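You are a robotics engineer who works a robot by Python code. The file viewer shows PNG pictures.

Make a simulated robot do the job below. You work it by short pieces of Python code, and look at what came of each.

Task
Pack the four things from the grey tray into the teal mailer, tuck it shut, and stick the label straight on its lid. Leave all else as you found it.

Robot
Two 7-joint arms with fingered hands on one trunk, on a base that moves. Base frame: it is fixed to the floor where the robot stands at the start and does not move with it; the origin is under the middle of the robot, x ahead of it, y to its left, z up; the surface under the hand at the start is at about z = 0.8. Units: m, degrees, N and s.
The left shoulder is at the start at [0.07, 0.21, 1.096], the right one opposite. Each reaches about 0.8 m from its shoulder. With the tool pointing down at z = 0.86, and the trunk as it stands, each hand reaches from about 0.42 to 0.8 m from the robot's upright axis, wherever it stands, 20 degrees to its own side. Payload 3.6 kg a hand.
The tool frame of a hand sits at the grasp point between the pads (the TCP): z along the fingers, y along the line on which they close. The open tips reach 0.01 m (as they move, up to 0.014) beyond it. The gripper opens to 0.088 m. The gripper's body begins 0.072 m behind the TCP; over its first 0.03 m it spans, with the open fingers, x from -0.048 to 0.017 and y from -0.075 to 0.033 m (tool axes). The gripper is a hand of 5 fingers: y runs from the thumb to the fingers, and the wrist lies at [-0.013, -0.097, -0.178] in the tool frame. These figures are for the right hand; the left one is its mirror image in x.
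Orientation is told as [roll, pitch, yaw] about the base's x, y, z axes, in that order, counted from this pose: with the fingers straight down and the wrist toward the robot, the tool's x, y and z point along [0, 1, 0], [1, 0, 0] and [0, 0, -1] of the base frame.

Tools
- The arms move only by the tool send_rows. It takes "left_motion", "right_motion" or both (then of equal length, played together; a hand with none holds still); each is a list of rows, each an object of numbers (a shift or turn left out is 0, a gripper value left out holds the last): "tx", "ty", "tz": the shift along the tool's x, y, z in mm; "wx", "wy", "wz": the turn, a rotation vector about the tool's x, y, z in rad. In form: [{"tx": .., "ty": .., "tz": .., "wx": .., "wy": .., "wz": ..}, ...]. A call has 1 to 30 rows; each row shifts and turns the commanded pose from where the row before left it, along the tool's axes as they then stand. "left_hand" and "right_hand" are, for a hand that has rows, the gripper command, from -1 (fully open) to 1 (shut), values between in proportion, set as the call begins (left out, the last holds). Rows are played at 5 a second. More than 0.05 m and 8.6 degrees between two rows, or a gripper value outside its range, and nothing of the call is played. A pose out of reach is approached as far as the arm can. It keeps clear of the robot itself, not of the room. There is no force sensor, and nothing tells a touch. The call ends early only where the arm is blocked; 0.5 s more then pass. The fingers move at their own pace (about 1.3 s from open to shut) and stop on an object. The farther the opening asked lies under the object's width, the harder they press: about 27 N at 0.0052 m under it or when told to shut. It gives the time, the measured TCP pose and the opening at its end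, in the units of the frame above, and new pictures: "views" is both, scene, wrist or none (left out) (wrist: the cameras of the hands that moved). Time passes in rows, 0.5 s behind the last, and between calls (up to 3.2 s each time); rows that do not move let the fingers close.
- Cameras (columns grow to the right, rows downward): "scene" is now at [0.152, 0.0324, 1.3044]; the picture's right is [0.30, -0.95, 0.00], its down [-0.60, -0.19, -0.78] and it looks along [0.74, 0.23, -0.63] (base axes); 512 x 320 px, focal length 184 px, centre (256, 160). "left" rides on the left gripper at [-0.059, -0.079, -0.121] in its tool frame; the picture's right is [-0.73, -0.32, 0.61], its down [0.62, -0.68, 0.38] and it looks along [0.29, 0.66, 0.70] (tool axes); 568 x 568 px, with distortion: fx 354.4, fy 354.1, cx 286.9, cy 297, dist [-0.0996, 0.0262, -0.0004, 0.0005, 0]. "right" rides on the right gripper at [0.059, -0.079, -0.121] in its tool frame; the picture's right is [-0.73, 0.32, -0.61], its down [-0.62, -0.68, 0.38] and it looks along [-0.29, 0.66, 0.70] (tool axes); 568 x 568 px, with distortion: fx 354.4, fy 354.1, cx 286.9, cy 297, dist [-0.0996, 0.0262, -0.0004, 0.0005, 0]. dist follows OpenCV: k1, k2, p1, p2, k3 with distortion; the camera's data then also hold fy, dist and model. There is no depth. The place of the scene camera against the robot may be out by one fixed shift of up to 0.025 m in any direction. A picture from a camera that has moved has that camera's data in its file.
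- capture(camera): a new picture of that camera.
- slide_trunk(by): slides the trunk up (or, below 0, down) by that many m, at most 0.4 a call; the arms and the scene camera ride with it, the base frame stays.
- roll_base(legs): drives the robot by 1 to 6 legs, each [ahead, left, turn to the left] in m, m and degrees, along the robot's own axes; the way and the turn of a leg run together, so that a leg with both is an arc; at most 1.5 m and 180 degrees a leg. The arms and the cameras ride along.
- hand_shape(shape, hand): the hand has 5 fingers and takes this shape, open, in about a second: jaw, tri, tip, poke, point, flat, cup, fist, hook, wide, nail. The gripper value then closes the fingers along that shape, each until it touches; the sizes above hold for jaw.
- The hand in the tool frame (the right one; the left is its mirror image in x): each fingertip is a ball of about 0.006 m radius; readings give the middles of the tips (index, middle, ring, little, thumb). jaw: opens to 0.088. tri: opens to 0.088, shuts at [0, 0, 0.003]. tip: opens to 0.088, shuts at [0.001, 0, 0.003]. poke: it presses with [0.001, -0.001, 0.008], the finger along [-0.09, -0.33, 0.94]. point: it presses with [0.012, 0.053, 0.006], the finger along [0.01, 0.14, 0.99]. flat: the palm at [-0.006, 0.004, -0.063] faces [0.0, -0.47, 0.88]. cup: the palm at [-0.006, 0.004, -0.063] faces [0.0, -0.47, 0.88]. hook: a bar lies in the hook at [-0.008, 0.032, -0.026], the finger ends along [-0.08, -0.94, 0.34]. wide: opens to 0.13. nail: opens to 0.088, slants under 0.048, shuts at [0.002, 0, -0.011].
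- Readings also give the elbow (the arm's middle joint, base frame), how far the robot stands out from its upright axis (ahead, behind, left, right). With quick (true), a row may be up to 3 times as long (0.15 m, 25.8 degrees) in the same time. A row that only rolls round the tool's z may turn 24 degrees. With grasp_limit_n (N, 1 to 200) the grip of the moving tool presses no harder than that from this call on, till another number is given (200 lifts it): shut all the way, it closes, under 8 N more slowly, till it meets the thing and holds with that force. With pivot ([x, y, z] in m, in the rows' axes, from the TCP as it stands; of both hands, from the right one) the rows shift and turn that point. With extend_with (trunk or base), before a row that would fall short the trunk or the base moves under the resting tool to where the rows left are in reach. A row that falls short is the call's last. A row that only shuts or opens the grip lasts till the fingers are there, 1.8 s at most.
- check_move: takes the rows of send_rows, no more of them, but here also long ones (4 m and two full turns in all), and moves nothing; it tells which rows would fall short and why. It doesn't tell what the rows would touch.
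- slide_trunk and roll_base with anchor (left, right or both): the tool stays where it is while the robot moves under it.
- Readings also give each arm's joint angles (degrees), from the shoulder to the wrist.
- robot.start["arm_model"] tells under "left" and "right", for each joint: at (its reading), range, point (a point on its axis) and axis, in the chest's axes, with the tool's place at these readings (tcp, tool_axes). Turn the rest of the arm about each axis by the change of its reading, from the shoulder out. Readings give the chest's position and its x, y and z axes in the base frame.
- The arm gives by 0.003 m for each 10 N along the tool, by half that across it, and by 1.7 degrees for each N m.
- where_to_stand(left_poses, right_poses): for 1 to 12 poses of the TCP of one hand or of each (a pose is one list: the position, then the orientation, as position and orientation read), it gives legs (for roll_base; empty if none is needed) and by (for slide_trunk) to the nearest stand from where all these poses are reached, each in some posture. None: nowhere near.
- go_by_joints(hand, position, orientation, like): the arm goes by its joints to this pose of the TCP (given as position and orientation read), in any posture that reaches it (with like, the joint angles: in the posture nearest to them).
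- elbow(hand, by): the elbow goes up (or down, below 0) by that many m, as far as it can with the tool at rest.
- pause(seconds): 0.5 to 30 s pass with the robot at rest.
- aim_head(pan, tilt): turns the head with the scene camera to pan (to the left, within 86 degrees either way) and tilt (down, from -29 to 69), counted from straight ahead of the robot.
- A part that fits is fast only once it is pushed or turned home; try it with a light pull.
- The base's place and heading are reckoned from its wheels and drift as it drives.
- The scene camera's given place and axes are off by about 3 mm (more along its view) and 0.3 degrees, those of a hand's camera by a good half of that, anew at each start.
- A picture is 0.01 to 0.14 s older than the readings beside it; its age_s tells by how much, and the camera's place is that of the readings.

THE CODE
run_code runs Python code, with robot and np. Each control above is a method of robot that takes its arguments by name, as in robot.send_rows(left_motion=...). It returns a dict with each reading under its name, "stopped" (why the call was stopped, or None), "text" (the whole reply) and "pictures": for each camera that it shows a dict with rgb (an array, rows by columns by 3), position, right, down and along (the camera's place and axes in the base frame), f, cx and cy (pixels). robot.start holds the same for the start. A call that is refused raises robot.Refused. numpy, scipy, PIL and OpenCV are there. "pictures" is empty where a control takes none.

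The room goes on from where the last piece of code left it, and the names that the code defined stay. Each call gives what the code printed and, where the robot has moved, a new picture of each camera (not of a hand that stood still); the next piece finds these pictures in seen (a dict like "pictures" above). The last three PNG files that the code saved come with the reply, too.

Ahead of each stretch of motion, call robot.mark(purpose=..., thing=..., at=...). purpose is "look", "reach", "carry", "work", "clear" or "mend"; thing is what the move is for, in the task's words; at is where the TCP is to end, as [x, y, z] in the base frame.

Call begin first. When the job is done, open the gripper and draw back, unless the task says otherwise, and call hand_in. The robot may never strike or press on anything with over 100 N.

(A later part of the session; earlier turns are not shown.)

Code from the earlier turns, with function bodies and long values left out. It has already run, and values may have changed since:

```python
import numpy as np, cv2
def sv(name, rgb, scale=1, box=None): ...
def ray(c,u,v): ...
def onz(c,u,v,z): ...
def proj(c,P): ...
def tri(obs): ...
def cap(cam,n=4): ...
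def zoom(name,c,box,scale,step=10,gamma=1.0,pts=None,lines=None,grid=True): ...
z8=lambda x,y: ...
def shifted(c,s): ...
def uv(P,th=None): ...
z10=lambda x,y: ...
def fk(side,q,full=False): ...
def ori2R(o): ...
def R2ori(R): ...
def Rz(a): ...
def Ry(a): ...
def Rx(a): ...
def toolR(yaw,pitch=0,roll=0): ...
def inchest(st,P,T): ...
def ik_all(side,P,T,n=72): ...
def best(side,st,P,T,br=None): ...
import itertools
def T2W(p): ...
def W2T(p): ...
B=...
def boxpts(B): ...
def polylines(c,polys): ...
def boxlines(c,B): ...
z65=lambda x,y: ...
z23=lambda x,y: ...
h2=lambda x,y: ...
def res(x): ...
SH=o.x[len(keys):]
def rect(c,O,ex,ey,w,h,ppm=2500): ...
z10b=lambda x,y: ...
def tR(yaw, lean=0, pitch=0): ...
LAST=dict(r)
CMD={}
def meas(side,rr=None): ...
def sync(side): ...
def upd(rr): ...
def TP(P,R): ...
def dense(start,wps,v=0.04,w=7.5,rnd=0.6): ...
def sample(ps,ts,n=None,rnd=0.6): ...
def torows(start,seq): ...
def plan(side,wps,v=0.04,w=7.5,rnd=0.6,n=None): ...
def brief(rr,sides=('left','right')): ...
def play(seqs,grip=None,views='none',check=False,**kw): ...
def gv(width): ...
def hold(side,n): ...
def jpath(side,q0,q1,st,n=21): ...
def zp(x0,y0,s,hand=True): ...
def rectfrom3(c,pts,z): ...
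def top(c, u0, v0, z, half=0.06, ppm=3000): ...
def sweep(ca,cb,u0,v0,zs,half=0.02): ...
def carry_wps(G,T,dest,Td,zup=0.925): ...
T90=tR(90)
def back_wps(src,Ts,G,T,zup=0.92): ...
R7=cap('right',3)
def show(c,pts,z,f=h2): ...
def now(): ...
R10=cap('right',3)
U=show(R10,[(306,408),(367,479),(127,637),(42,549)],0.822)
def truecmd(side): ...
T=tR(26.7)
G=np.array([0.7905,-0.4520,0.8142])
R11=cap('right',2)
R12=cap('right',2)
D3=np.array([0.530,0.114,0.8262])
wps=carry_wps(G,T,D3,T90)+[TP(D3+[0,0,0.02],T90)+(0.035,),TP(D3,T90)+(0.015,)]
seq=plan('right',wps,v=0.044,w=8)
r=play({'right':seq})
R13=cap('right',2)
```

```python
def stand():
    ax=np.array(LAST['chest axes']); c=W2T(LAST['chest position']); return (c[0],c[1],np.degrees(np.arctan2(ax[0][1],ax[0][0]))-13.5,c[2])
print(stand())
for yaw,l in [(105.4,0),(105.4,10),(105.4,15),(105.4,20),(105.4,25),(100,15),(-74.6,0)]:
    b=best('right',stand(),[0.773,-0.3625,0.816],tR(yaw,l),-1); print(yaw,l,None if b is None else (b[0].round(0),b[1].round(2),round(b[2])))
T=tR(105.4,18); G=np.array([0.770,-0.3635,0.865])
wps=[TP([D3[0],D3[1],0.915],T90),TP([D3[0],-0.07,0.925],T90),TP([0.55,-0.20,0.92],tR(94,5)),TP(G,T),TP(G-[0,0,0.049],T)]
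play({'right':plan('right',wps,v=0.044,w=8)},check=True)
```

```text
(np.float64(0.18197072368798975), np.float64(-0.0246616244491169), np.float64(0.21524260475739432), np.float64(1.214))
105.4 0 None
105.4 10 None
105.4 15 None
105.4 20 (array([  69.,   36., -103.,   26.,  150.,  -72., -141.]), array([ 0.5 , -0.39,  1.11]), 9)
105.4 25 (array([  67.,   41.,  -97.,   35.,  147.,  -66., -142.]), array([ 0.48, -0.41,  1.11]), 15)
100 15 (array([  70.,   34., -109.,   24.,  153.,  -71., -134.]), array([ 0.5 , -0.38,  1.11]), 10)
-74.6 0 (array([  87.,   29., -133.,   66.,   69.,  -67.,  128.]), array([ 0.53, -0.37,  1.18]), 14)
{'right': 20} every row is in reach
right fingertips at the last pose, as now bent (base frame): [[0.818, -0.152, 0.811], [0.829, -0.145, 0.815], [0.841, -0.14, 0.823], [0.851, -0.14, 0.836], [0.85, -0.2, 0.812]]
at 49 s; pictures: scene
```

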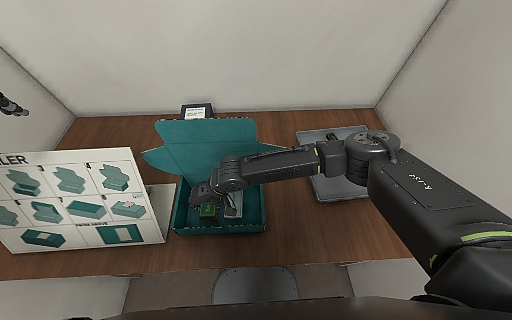

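```python
robot.mark(purpose="clear",thing="green beads box",at=[float(x) for x in T2W([D3[0],D3[1],0.915])])
r=play({'right':hold('right',1)},grip={'right':gv(0.06)})
T=tR(104,20); G=np.array([0.770,-0.3635,0.86])
robot.mark(purpose="reach",thing="black oil box",at=[float(x) for x in T2W([G[0],G[1],0.816])])
wps=[TP([D3[0],D3[1],0.915],T90),TP([D3[0],-0.07,0.925],T90),TP([0.55,-0.20,0.92],tR(94,6)),TP(G,T)]
r=play({'right':plan('right',wps,v=0.044,w=8)})
print(truecmd('right'))
R14=cap('right',3); zoom('s0.png',R14,(0,0,568,568),2,step=50,gamma=0.9)
S8=cap('scene',3); zoom('s1.png',S8,(160,90,420,250),4.5,step=20,gamma=0.7)
```

```text
t 50.3 stopped None chest z 1.214
  right T [0.5291 0.1166 0.8275] ori [-0.1  0.1 90.1] w 0.0595 err mm [-0.9  2.6  1.3] deg 0.2 q [64.4, 11.1, -101.3, 97.6, 60.4, -41.5, 3.0] elb [ 0.527 -0.267  1.074]
  NOTE ["right joints allow a turn about the tool's z of: [60.0, -100.0]"]
t 54.5 stopped None chest z 1.2168
  right T [ 0.7682 -0.3614  0.8606] ori [-20.3  -0.2 103.9] w 0.0592 err mm [-1.8  2.1  0.6] deg 0.4 q [65.7, 45.8, -81.2, 45.0, 128.4, -70.2, -126.7] elb [ 0.469 -0.434  1.122]
  NOTE ["right joints allow a turn about the tool's z of: [100.0, -50.0]"]
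[ 0.9447  1.3118 -0.6544]
at 54 s; pictures: scene, right, s0.png, s1.png
```

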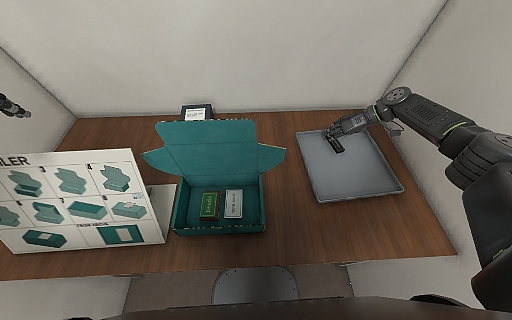

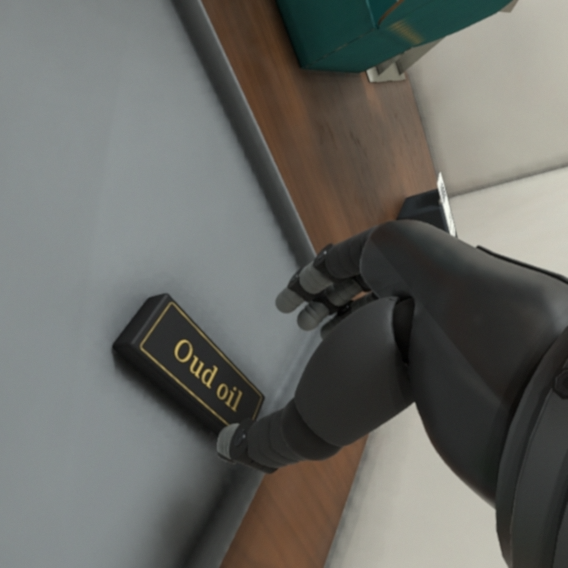

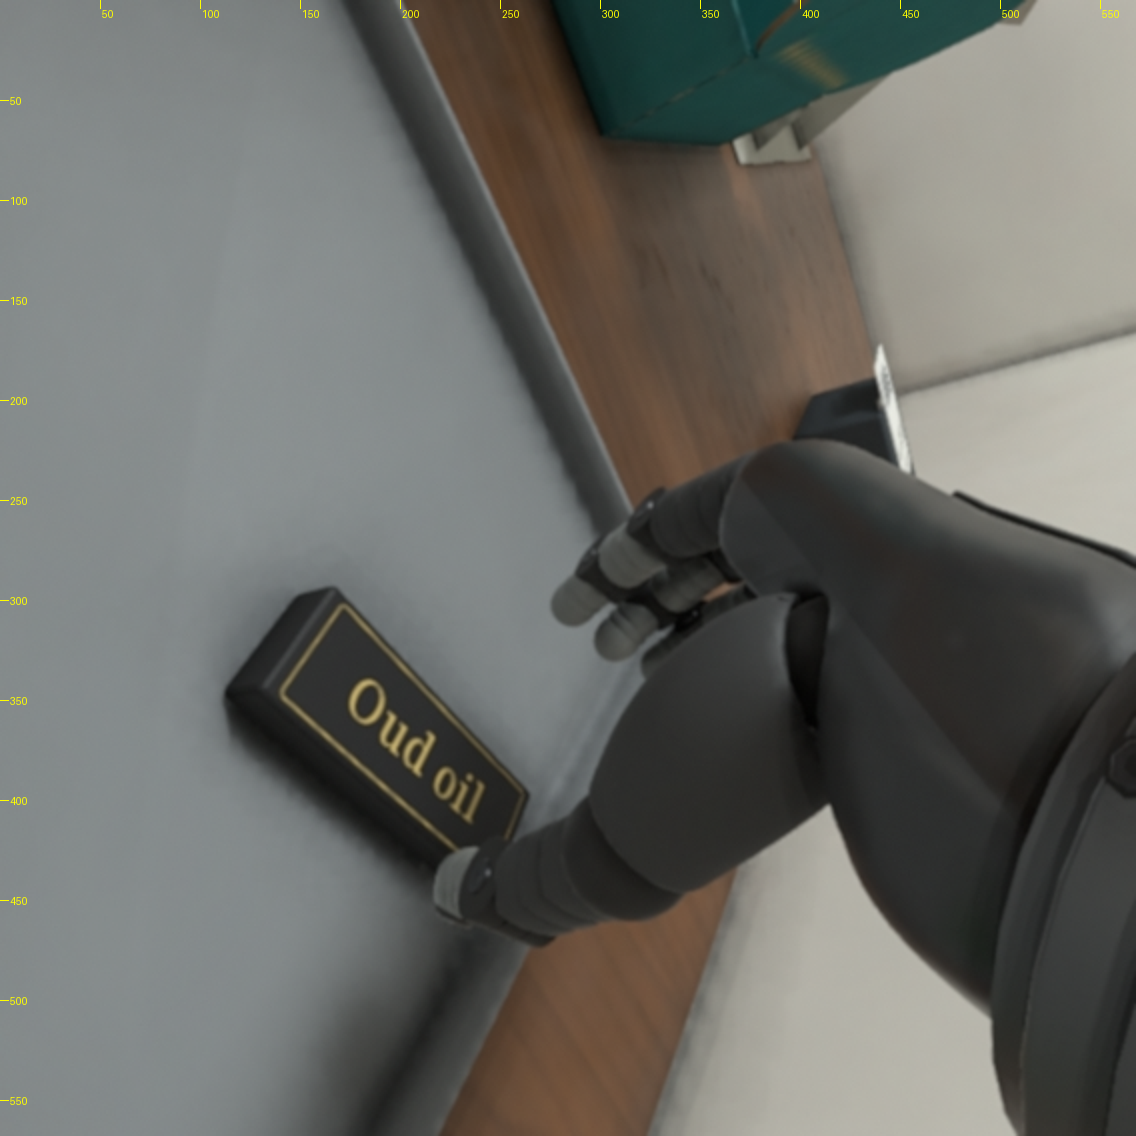

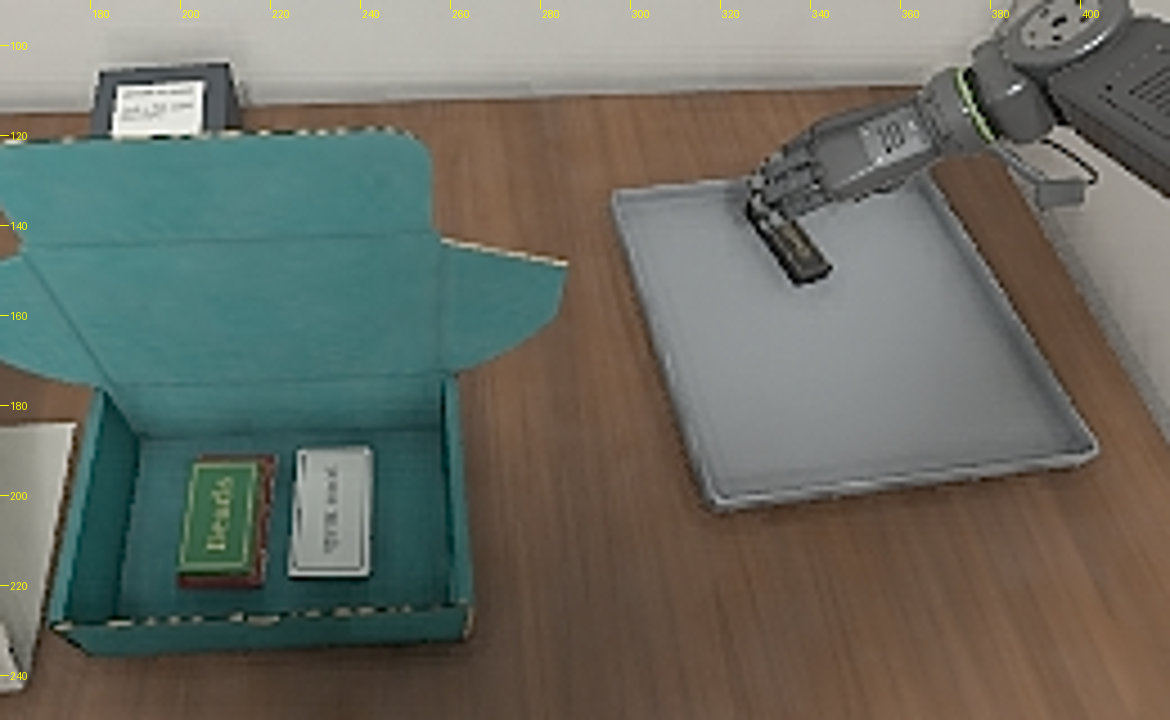

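```python
U=show(R14,[(525,797),(344,604),(282,692)],0.8205); cen=(U[0]+U[2])/2; print(cen)
G=np.array([cen[0]-0.001,cen[1]-0.0015,0.8165]); T=tR(104.5,20)
r=play({'right':plan('right',[TP(G+[0,0,0.018],T),TP(G,T)+(0.012,)],v=0.025,rnd=0.5)},grip={'right':gv(0.05)})
r=play({'right':hold('right',1)},grip={'right':1},grasp_limit_n=12)
print(r['right_fingertips'])
R15=cap('right',2); zoom('s0.png',R15,(100,200,420,520),3,step=50,gamma=0.8)
```

```text
[[0.8086, -0.3411], [0.7311, -0.3622], [0.7381, -0.3869]] len [0.0803 0.0257 0.0841] ang [-164.8  -74.3   33. ]
[ 0.7734 -0.364   0.8205]
t 56.1 stopped None chest z 1.2124
  right T [ 0.7737 -0.3642  0.8165] ori [-20.   -0.2 104.3] w 0.0502 err mm [1.3 1.3 0. ] deg 0.3 q [64.0, 36.8, -83.9, 27.4, 133.0, -73.1, -136.8] elb [ 0.491 -0.394  1.102]
  NOTE ["right joints allow a turn about the tool's z of: [110.0, -10.0]"]
t 57.8 stopped None chest z 1.2124
  right T [ 0.7739 -0.3644  0.8167] ori [-20.1  -0.1 104.3] w 0.0268 err mm [1.5 1.  0.2] deg 0.2 q [64.0, 36.9, -83.9, 27.5, 133.0, -73.1, -136.9] elb [ 0.491 -0.394  1.102]
  NOTE ["right joints allow a turn about the tool's z of: [110.0, -10.0]"]
[[0.0052, 0.0193, 0.0036], [-0.0087, 0.0187, 0.0028], [-0.0229, 0.0164, 0.0007], [-0.0351, 0.0319, -0.0093], [0.0007, -0.0213, 0.003]]
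at 58 s; pictures: scene, right, s0.png
```

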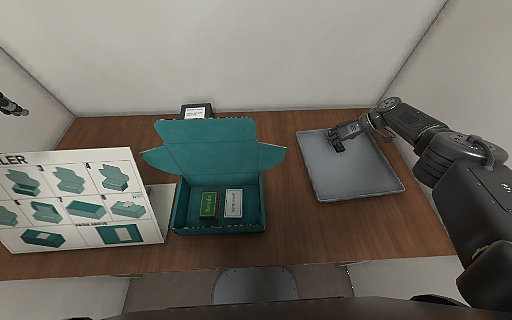

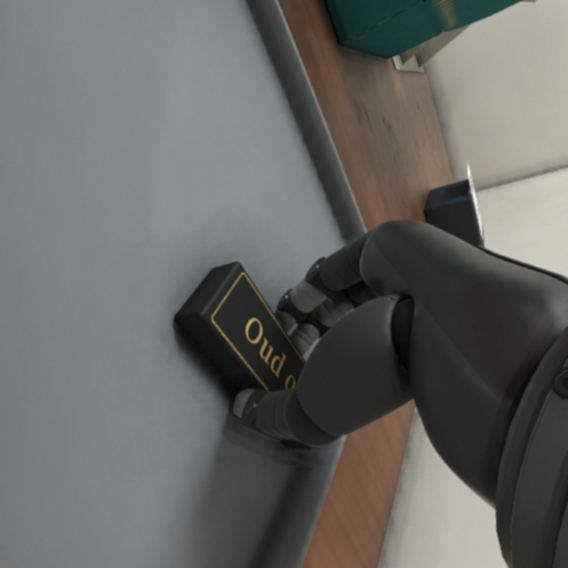

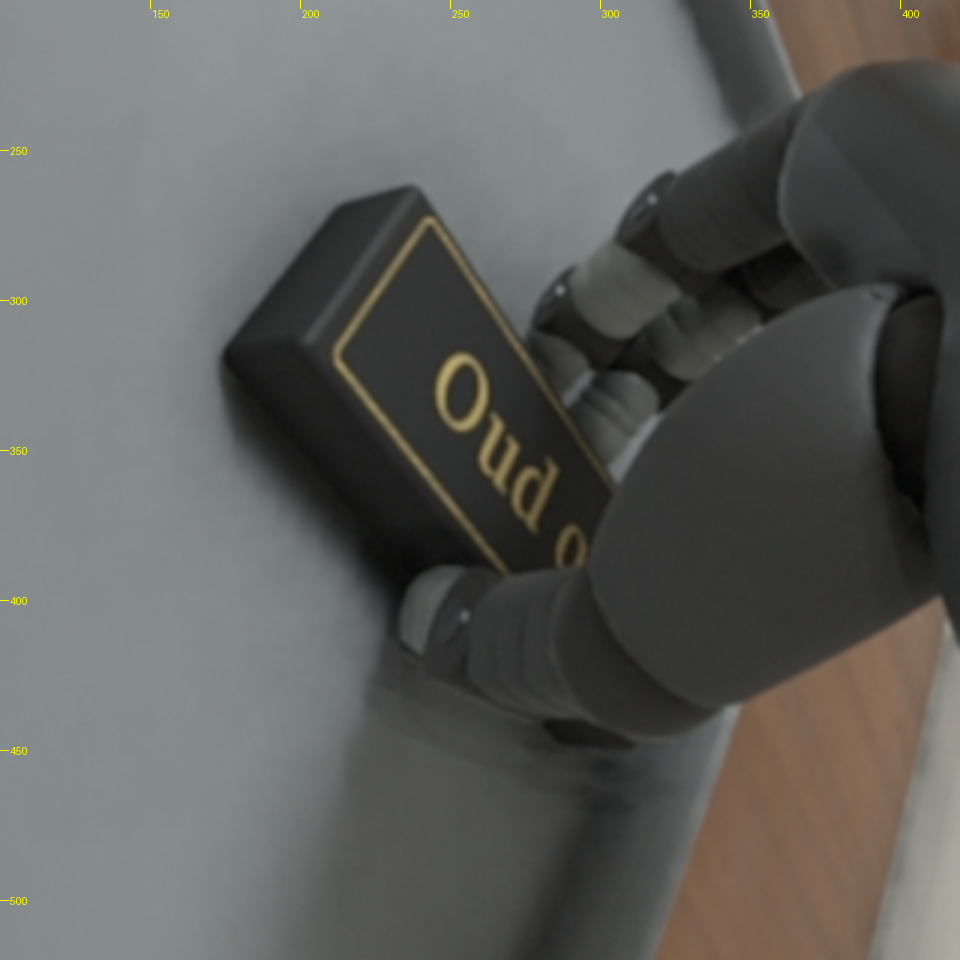

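```python
T4=tR(89.5,20); D4=np.array([0.539,0.036,0.8312])
robot.mark(purpose="carry",thing="black oil box into the teal mailer",at=[float(x) for x in T2W(D4)])
wps=[TP([G[0]-0.008,G[1]+0.003,G[2]+0.04],T)+(0.025,),TP([0.545,-0.20,0.925],tR(92,20)),TP([0.535,-0.08,0.93],T4),TP([D4[0],D4[1],0.92],T4),TP(D4+[0,0,0.02],T4)+(0.035,),TP(D4,T4)+(0.015,)]
seq=plan('right',wps,v=0.044,w=8)
play({'right':seq},check=True)
r=play({'right':seq}); print(truecmd('right'))
R16=cap('right',2); zoom('s0.png',R16,(0,0,568,568),2,step=50,gamma=0.7)
```

```text
{'right': 20} every row is in reach
right fingertips at the last pose, as now bent (base frame): [[0.508, 0.18, 0.826], [0.521, 0.183, 0.831], [0.533, 0.183, 0.838], [0.537, 0.2, 0.851], [0.521, 0.142, 0.827]]
t 62.2 stopped None chest z 1.2127
  right T [0.5395 0.0365 0.8311] ori [-20.    0.   89.8] w 0.0268 err mm [ 0.5  0.5 -0.1] deg 0.3 q [54.7, 27.3, -96.5, 117.1, 27.4, -50.0, 6.8] elb [ 0.483 -0.351  1.046]
  NOTE ["right joints allow a turn about the tool's z of: [110.0, -150.0]"]
[ 0.5587  1.5017 -0.494 ]
at 62 s; pictures: scene, right, s0.png
```

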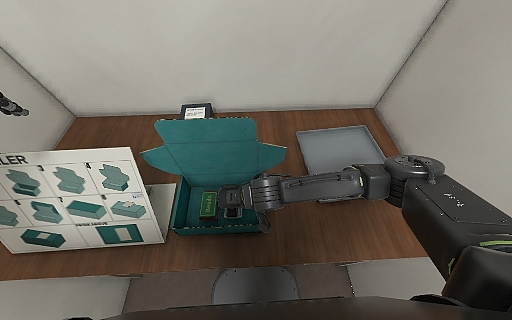

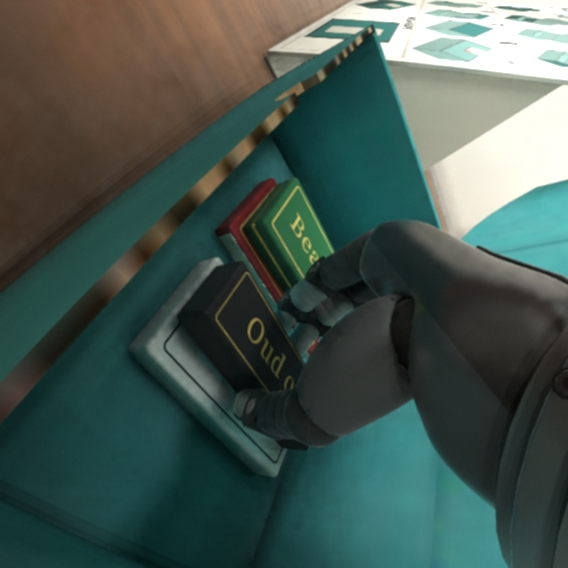

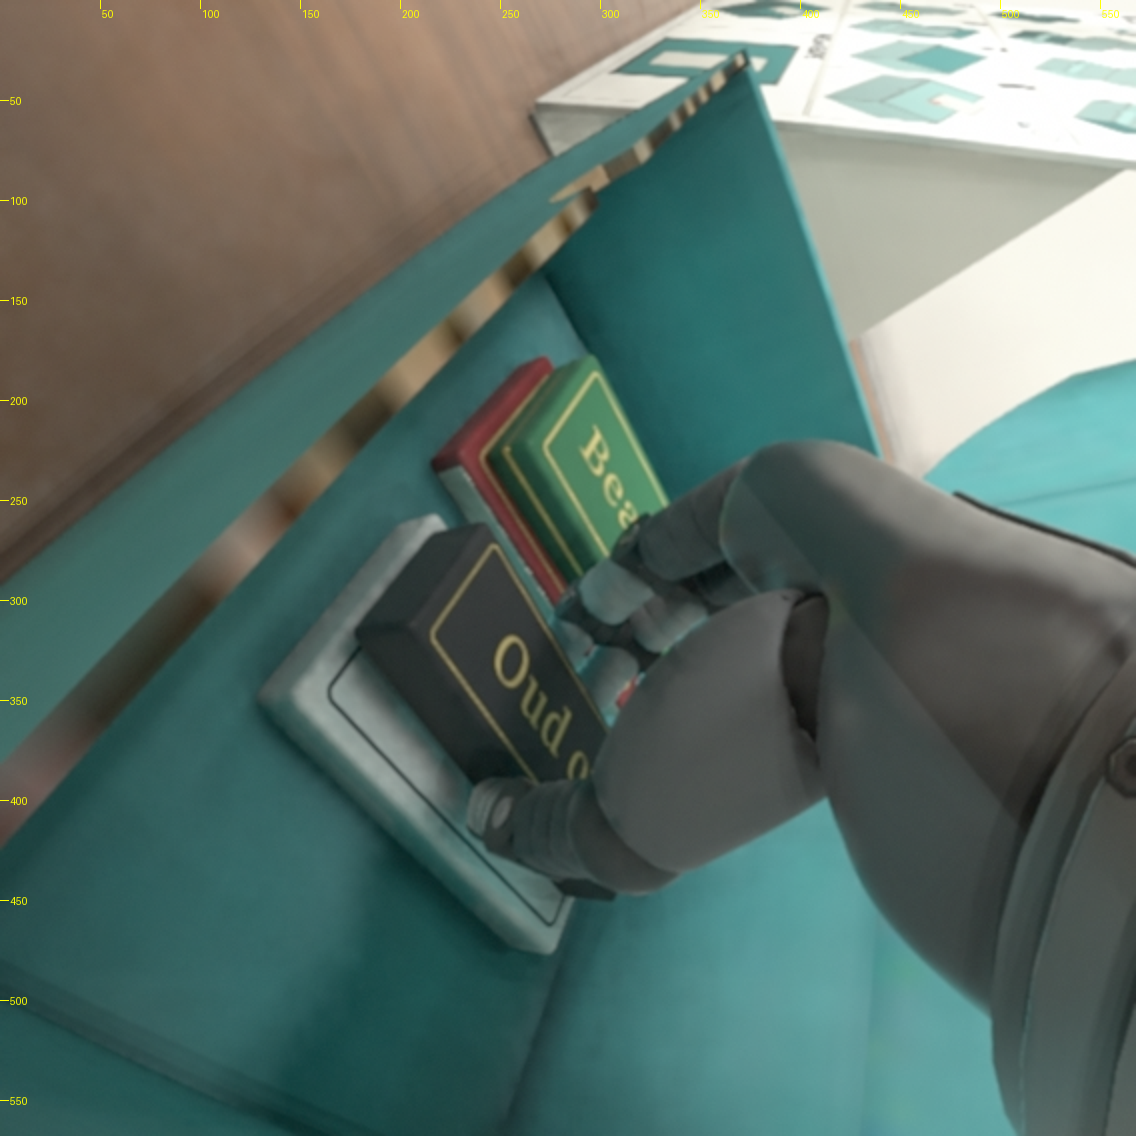

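```python
def best2(side,st,P,T):
    q,el,m=ik_all(side,*inchest(st,P,T))
    if len(q)==0: return None
    elw=el@Rz(st[2]).T+[st[0],st[1],st[3]]
    ok=(elw[:,1]>-0.545)&(elw[:,2]>0.93)&(np.abs(el[:,1])>0.15)&(q[:,1]<100)&(q[:,5]<0)
    if not ok.any(): return None
    i=np.argmax(np.where(ok,m,-1)); return q[i],elw[i],m[i]
vc=0.023
cp=dict(wR0=('right',[0.58,-0.17,0.98],tR(20)),wR1=('right',[0.52,-0.085,0.98],tR(20)),wRup=('right',[0.56,-0.17,1.05],tR(20)),
 wL0=('left',[0.58,2*vc+0.16,0.98],tR(-5)),wL1=('left',[0.52,2*vc+0.085,0.98],tR(-20)),wLup=('left',[0.58,2*vc+0.16,1.08],tR(-5,0,10)),
 f0=('right',[0.611,0.0,1.10],tR(0,-20,10)),f1=('right',[0.55,0,1.04],tR(0,-20,65)),f2=('right',[0.57,0,0.995],tR(0,-20,90)),
 l0=('right',[0.55,0,1.02],tR(0,-10,40)),l1=('right',[0.46,0,0.93],tR(0,-10,25)),l2=('right',[0.48,0,0.895],tR(0,0,15)),
 tk=('left',[0.45,0.05,0.91],tR(-30,0,50)))
print(list(cp))
for st in itertools.product([-0.08,-0.03,0.02,0.07,0.182],[0.02],[0],[1.214,1.28,1.35]):
    print(st,[(-1 if (b:=best2(s,st,P,T_)) is None else round(b[2])) for s,P,T_ in cp.values()])
```

```text
['wR0', 'wR1', 'wRup', 'wL0', 'wL1', 'wLup', 'f0', 'f1', 'f2', 'l0', 'l1', 'l2', 'tk']
(-0.08, 0.02, 0, 1.214) [38, 35, 35, 33, 35, 32, 39, 46, 22, 27, 15, 16, 37]
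(-0.08, 0.02, 0, 1.28) [43, 36, 37, 38, 37, 36, 42, 45, 10, 33, 28, 19, 49]
(-0.08, 0.02, 0, 1.35) [48, 41, 43, 42, 41, 38, 44, 36, -1, 38, 35, 27, 34]
(-0.03, 0.02, 0, 1.214) [36, 32, 32, 30, 33, 29, 37, 35, 27, 23, 8, 11, 28]
(-0.03, 0.02, 0, 1.28) [42, 34, 35, 35, 33, 32, 37, 44, 17, 31, 27, 17, 41]
(-0.03, 0.02, 0, 1.35) [45, 37, 41, 38, 38, 35, 40, 43, 2, 37, 34, 25, 41]
(0.02, 0.02, 0, 1.214) [34, 25, 29, 27, 25, 25, 32, 25, 32, 15, 3, 5, 21]
(0.02, 0.02, 0, 1.28) [39, 29, 33, 31, 29, 27, 34, 35, 22, 28, 23, 17, 34]
(0.02, 0.02, 0, 1.35) [42, 32, 37, 35, 32, 30, 34, 44, 10, 36, 34, 25, 45]
(0.07, 0.02, 0, 1.214) [26, 14, 21, 23, 14, 17, 29, 16, 31, 9, -1, 2, 15]
(0.07, 0.02, 0, 1.28) [30, 18, 22, 26, 18, 17, 29, 27, 24, 19, 17, 18, 28]
(0.07, 0.02, 0, 1.35) [37, 26, 26, 30, 25, 21, 28, 40, 13, 30, 30, 25, 44]
(0.182, 0.02, 0, 1.214) [2, -1, -1, -1, -1, -1, 5, 2, 27, -1, -1, 5, 7]
(0.182, 0.02, 0, 1.28) [7, -1, -1, 5, -1, -1, 6, 14, 23, 5, 8, 15, 21]
(0.182, 0.02, 0, 1.35) [15, 6, 3, 13, 6, -1, 9, 28, 12, 17, 22, 28, 38]
at 62 s; pictures: none, as the robot has not moved
```

```python
robot.mark(purpose="clear",thing="black oil box",at=[float(x) for x in T2W([D4[0],D4[1],0.91])])
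r=play({'right':hold('right',1)},grip={'right':gv(0.048)})
GW=np.array([0.528,-0.0515,0.872])
robot.mark(purpose="reach",thing="teal mailer, right wall",at=[float(x) for x in T2W(GW)])
wps=[TP([D4[0]-0.004,D4[1],0.905],tR(90,12))+(0.035,),TP([GW[0],GW[1]+0.005,0.915],T90)+(0.035,),TP(GW,T90)+(0.025,)]
seq=plan('right',wps,v=0.04,w=8); play({'right':seq},check=True)
print([W2T(p).round(3).tolist() for p,_ in seq])
```

```text
t 64.1 stopped None chest z 1.2126
  right T [0.5397 0.0362 0.8308] ori [-20.    0.   89.7] w 0.0483 err mm [ 0.7  0.2 -0.4] deg 0.2 q [54.6, 27.3, -96.5, 117.1, 27.4, -50.0, 6.7] elb [ 0.483 -0.351  1.046]
  NOTE ["right joints allow a turn about the tool's z of: [110.0, -150.0]"]
{'right': 9} every row is in reach
right fingertips at the last pose, as now bent (base frame): [[0.514, 0.102, 0.867], [0.527, 0.106, 0.868], [0.541, 0.109, 0.871], [0.552, 0.116, 0.881], [0.531, 0.045, 0.868]]
[[0.539, 0.036, 0.835], [0.538, 0.036, 0.857], [0.536, 0.034, 0.888], [0.533, 0.016, 0.906], [0.531, -0.015, 0.911], [0.529, -0.041, 0.908], [0.528, -0.049, 0.89], [0.528, -0.051, 0.875], [0.528, -0.051, 0.872]]
at 64 s; pictures: scene, right
```

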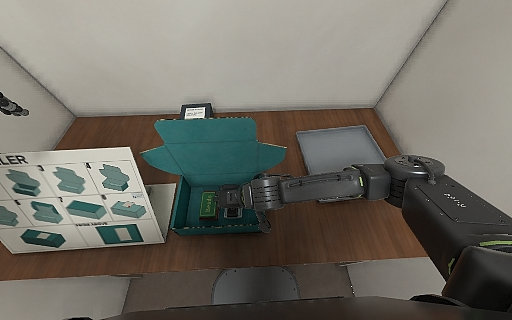

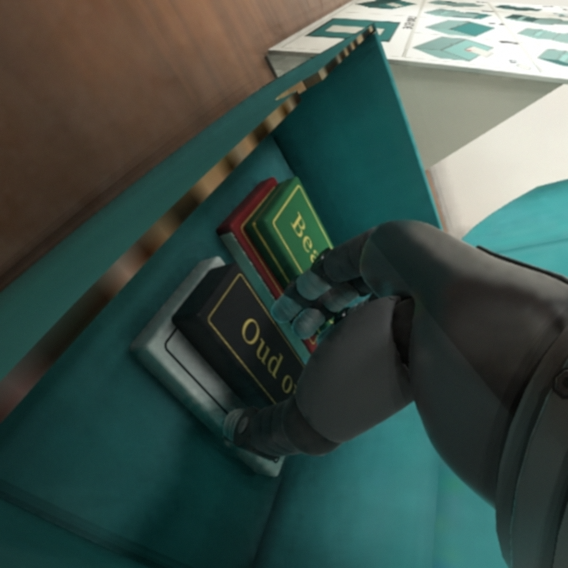

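```python
GW=np.array([0.528,-0.0520,0.867])
wps=[TP([D4[0]-0.004,D4[1],0.908],tR(90,12))+(0.035,),TP([GW[0],GW[1]+0.003,0.917],T90)+(0.035,),TP(GW,T90)+(0.025,)]
r=play({'right':plan('right',wps,v=0.04,w=8)})
R17=cap('right',2)
r=play({'right':hold('right',1)},grip={'right':1},grasp_limit_n=6)
print(r['right_fingertips'])
R18=cap('right',2); zoom('s0.png',R17,(0,0,568,568),1.6,step=50,gamma=0.7,lines=boxlines(R17,B)); zoom('s1.png',R18,(0,0,568,568),1.6,step=50,gamma=0.7,lines=boxlines(R18,B))
```

```text
t 66.6 stopped None chest z 1.2128
  right T [ 0.528  -0.0507  0.8656] ori [ 0.1 -0.2 90. ] w 0.0482 err mm [-0.   1.3 -1.4] deg 0.2 q [64.7, 43.9, -95.9, 121.1, 69.9, -43.5, -13.1] elb [ 0.469 -0.426  1.107]
  NOTE ["right joints allow a turn about the tool's z of: [60.0, -190.0]"]
t 68.8 stopped None chest z 1.2129
  right T [ 0.5291 -0.0505  0.8674] ori [ 0.  -0.1 90.2] w 0.0018 err mm [1.1 1.5 0.4] deg 0.2 q [64.8, 43.8, -95.9, 121.0, 70.1, -43.6, -13.3] elb [ 0.47  -0.429  1.106]
  NOTE ["right joints allow a turn about the tool's z of: [60.0, -190.0]"]
[[0.0057, 0.0045, 0.004], [-0.0088, 0.0066, 0.003], [-0.0228, 0.0063, 0.0006], [-0.036, 0.0047, -0.0096], [0.0006, -0.0119, 0.0035]]
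at 69 s; pictures: scene, right, s0.png, s1.png
```

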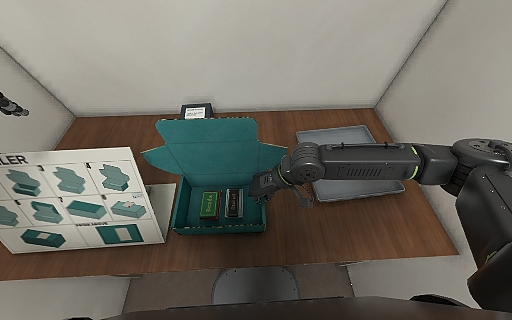

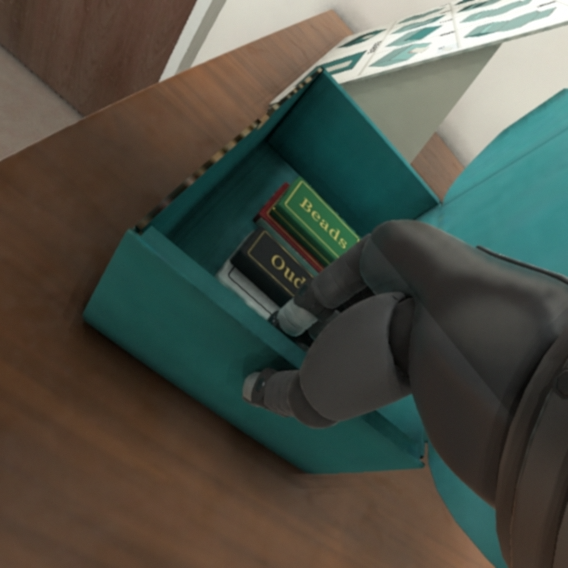

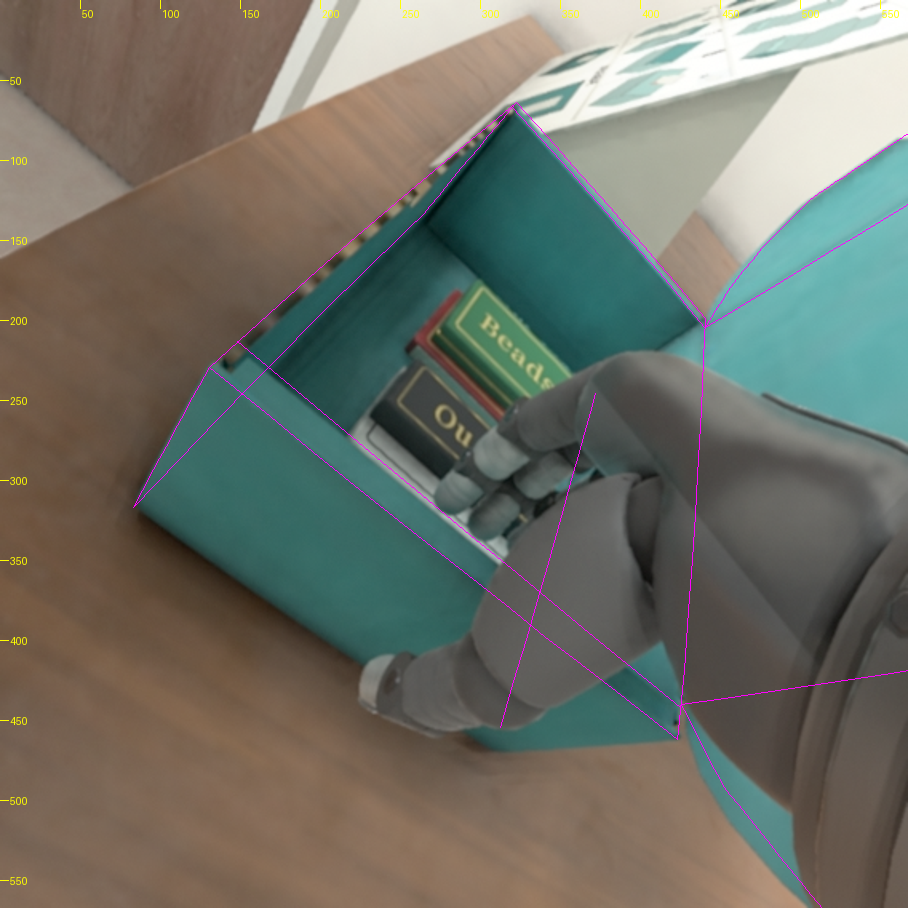

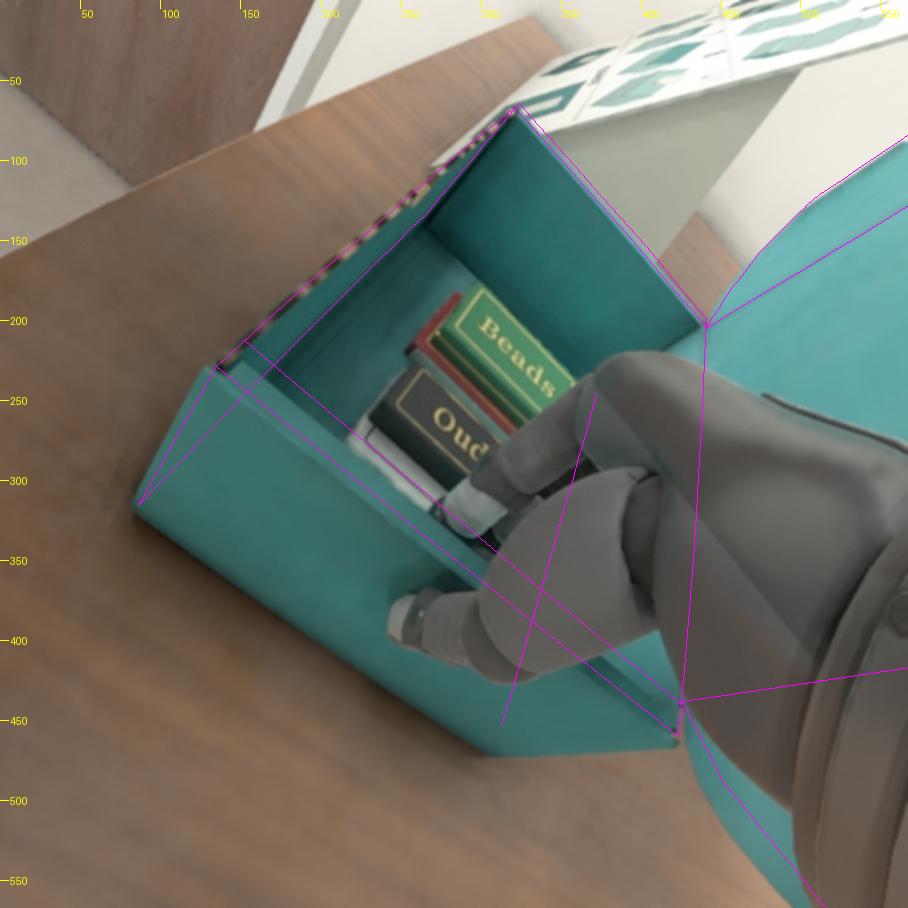

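```python
GW2=GW+[0,-0.042,0]
robot.mark(purpose="carry",thing="teal mailer, away from the instruction sheet",at=[float(x) for x in T2W(GW2)])
r=play({'right':plan('right',[TP(GW2,T90)],v=0.012,rnd=0.6)})
robot.mark(purpose="clear",thing="teal mailer",at=[float(x) for x in T2W(GW2+[0,-0.02,0.07])])
r=play({'right':hold('right',1)},grip={'right':gv(0.04)})
R19=cap('right',2); S9=cap('scene',3)
B['v']=0.067-0.044; B['u']=0.5325
zoom('s0.png',R19,(0,0,568,568),1.6,step=50,gamma=0.7,lines=boxlines(R19,B)); zoom('s1.png',S9,(130,90,330,250),5.5,step=20,gamma=0.7,lines=boxlines(shifted(S9,SH),B))
```

```text
t 70.3 stopped None chest z 1.2128
  right T [ 0.5276 -0.0915  0.8675] ori [-0.1 -0.2 90.1] w 0.0018 err mm [-0.4  2.5  0.5] deg 0.2 q [64.9, 51.5, -96.1, 122.9, 75.4, -42.0, -21.4] elb [ 0.445 -0.456  1.121]
  NOTE ["right joints allow a turn about the tool's z of: [70.0, -190.0]"]
t 71.9 stopped None chest z 1.2128
  right T [ 0.5277 -0.0933  0.8672] ori [-0.1 -0.2 90. ] w 0.04 err mm [-0.3  0.7  0.2] deg 0.2 q [64.9, 51.8, -96.1, 123.1, 75.4, -42.0, -21.5] elb [ 0.445 -0.457  1.118]
  NOTE ["right joints allow a turn about the tool's z of: [70.0, -190.0]"]
at 72 s; pictures: scene, right, s0.png, s1.png
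```

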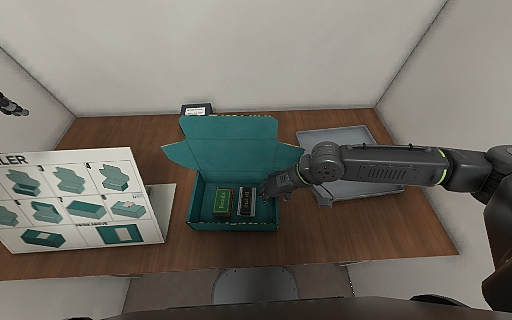

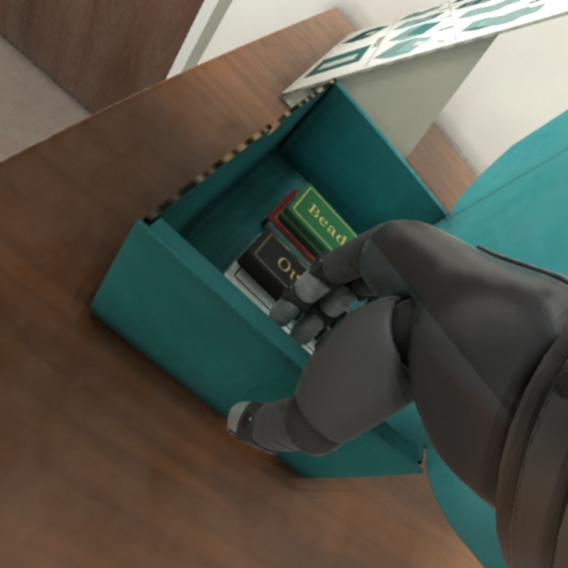

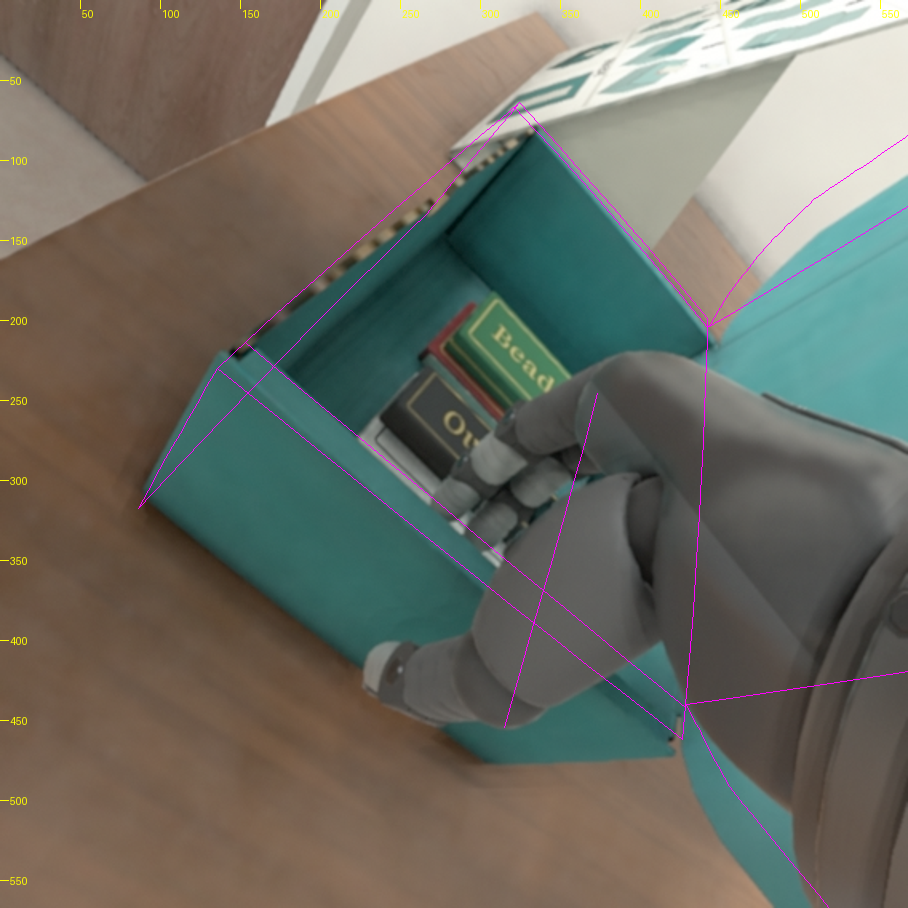

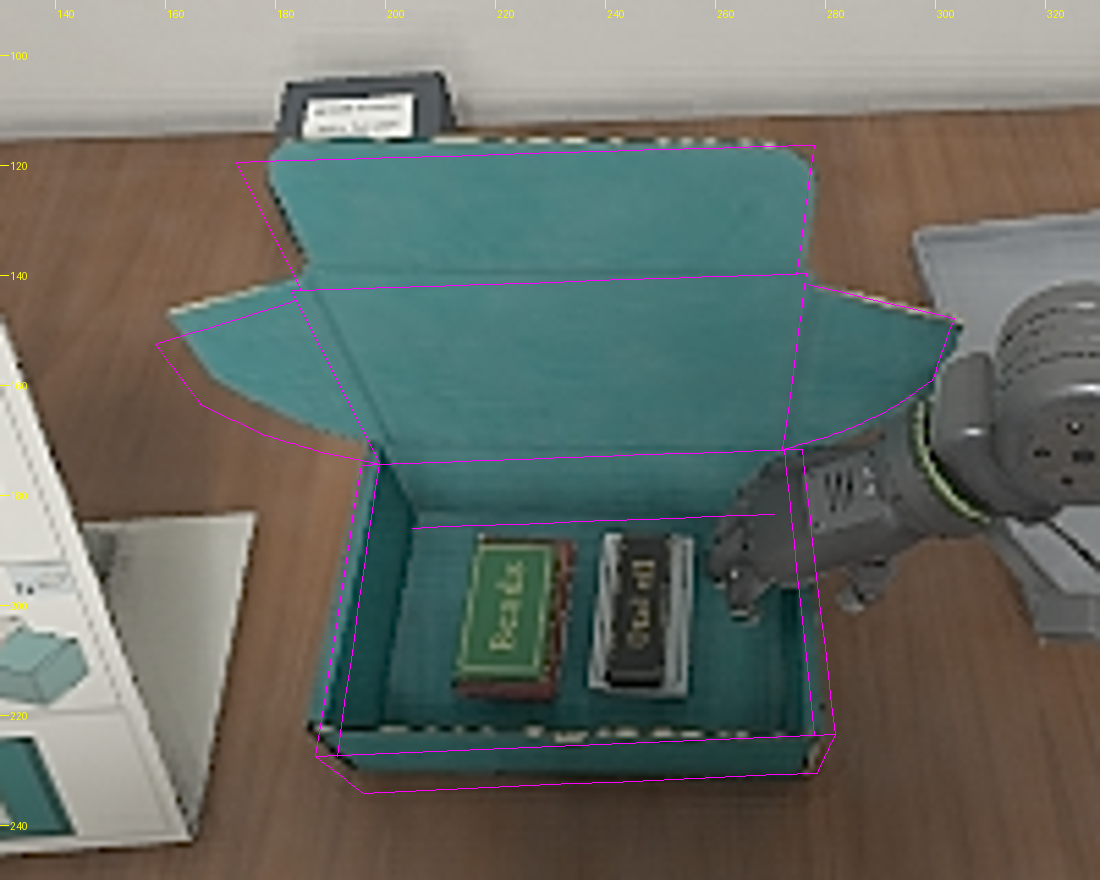

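```python
r=play({'right':plan('right',[TP(GW2+[0,0,0.05],T90),TP([0.535,-0.15,0.945],tR(75))],v=0.035)},grip={'right':gv(0.045)})
robot.mark(purpose="reach",thing="right wing of the mailer's lid",at=[float(x) for x in T2W([0.585,-0.165,0.98])])
r=upd(robot.roll_base(legs=[[-0.17,0.04,0]],anchor='both')); brief(r); print(r['text'][-600:])
r=upd(robot.slide_trunk(by=0.065,anchor='both')); brief(r); print(stand())
print(truecmd('right'),truecmd('left'))
S10=cap('scene',4); L3=cap('left',2); R20=cap('right',2)
zoom('s0.png',S10,(160,40,340,200),6,step=20,gamma=0.7,lines=boxlines(shifted(S10,SH),B))
```

```text
t 73.6 stopped None chest z 1.2128
  right T [ 0.5334 -0.1496  0.9448] ori [-0.3 -0.2 75.1] w 0.0445 err mm [-1.6  0.4 -0.2] deg 0.4 q [70.5, 67.2, -89.1, 135.0, 77.3, -46.2, -8.2] elb [ 0.39  -0.505  1.163]
  NOTE ["right joints allow a turn about the tool's z of: [20.0, -200.0]"]
t 77.8 stopped None chest z 1.2143
  left T [0.5604 0.3988 1.1451] ori [-0.1  0.2  0.1] w 0.0879 err mm [-4.2 -1.3  0.1] deg 0.1 q [-66.7, 108.5, 81.1, 96.7, 82.8, -68.8, 26.8] elb [0.193 0.509 1.26 ]
  right T [ 0.5321 -0.1494  0.944 ] ori [-0.2 -0.2 75.1] w 0.0445 err mm [-2.9  0.6 -1. ] deg 0.3 q [73.5, 52.3, -83.5, 94.2, 103.4, -54.0, -42.0] elb [ 0.282 -0.421  1.156]
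 -0.2, 88.6]
right_width: 0.0445
right_shape: jaw
right_fingertips: [[0.005, 0.0283, 0.0043], [-0.0087, 0.0287, 0.0035], [-0.0239, 0.0292, 0.0015], [-0.0351, 0.0298, -0.0097], [-0.0006, -0.0291, 0.0021]]
right_joint angles: [73.5, 52.3, -83.5, 94.2, 103.4, -54.0, -42.0]
right_elbow: [0.3724, -0.3435, 1.1557]
trunk travel left (down, up): [-0.748, 0.192]
robot x, y, heading: [0.0063, 0.0169, 13.7]
stands out: [0.617, 0.267, 0.556, 0.504]
chest position: [0.007, 0.0178, 1.2143]
chest axes: [[0.9717, 0.2362, -0.0018], [-0.2362, 0.9717, -0.0003], [0.0017, 0.0007, 1.0]]
head pan, tilt: [-2.9, 56.9]
t 79.5 stopped None chest z 1.2772
  left T [0.56   0.3995 1.1444] ori [-0.1  0.1  0.1] w 0.0879 err mm [-4.6 -0.6 -0.6] deg 0.1 q [-66.6, 106.9, 69.9, 99.9, 79.2, -58.3, 30.5] elb [0.191 0.509 1.316]
  right T [ 0.5317 -0.149   0.9436] ori [-0.3 -0.2 75.1] w 0.0445 err mm [-3.3  1.  -1.4] deg 0.4 q [67.2, 49.7, -85.4, 89.1, 102.4, -48.1, -47.4] elb [ 0.284 -0.409  1.192]
(np.float64(0.00997006130913299), np.float64(0.015397982903358781), np.float64(0.1679969420996006), np.float64(1.2772))
[-3.225   0.8972 -0.66  ] [-5.1681 -1.0111  0.5246]
at 79 s; pictures: scene, right, s0.png
```

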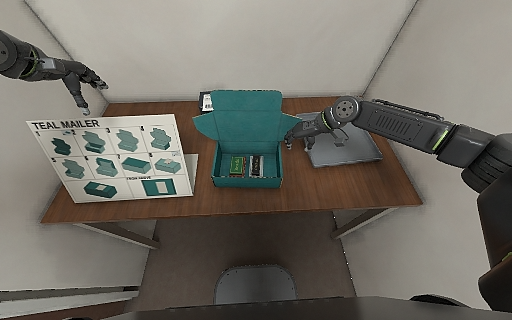

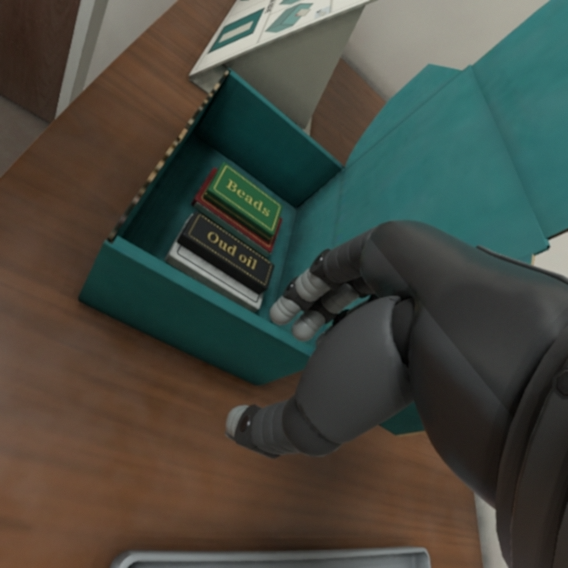

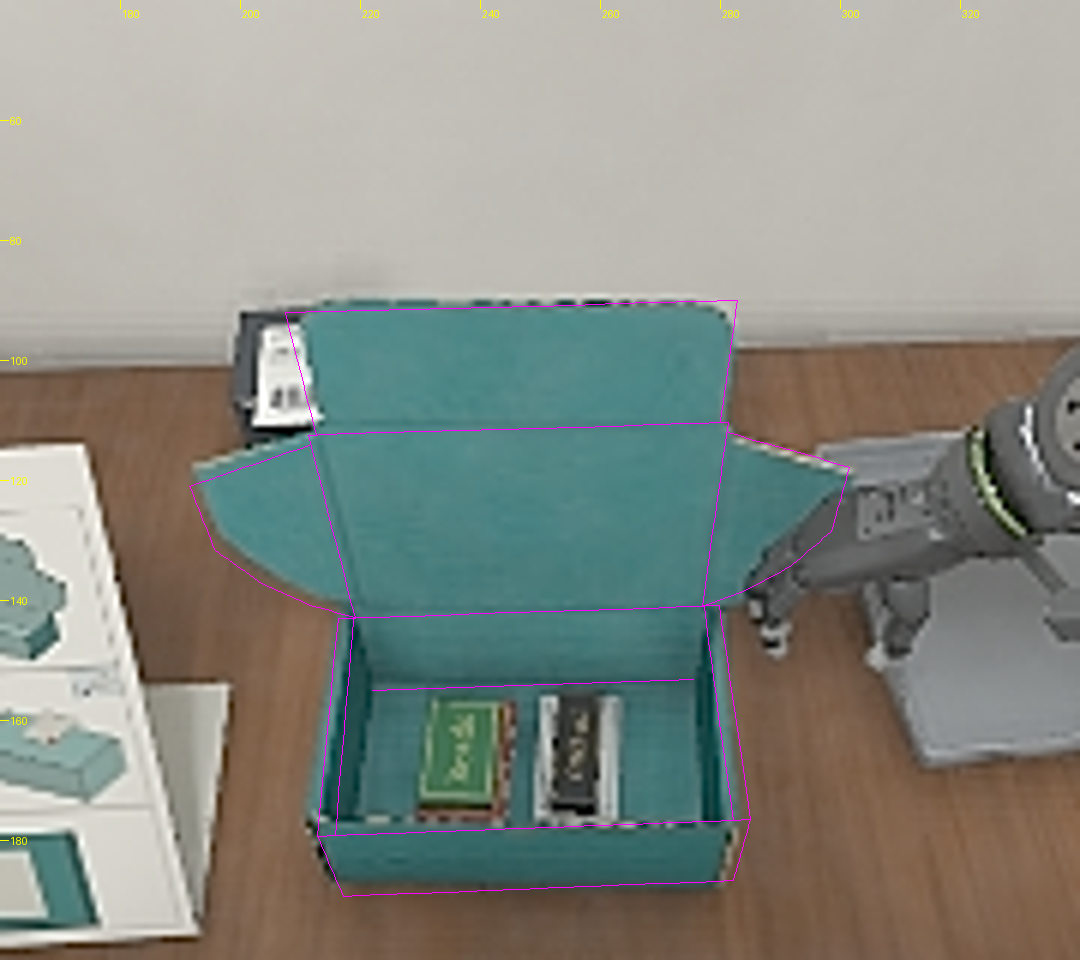

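```python
sync('left');sync('right')
zoom('s0.png',R20,(0,0,568,568),2,step=50,gamma=0.7)
zoom('s1.png',S10,(180,80,320,200),8,step=20,gamma=0.7)
zoom('s2.png',L3,(0,0,568,568),2,step=50,gamma=0.7)
```

```text
at 79 s; pictures: s0.png, s1.png, s2.png
```

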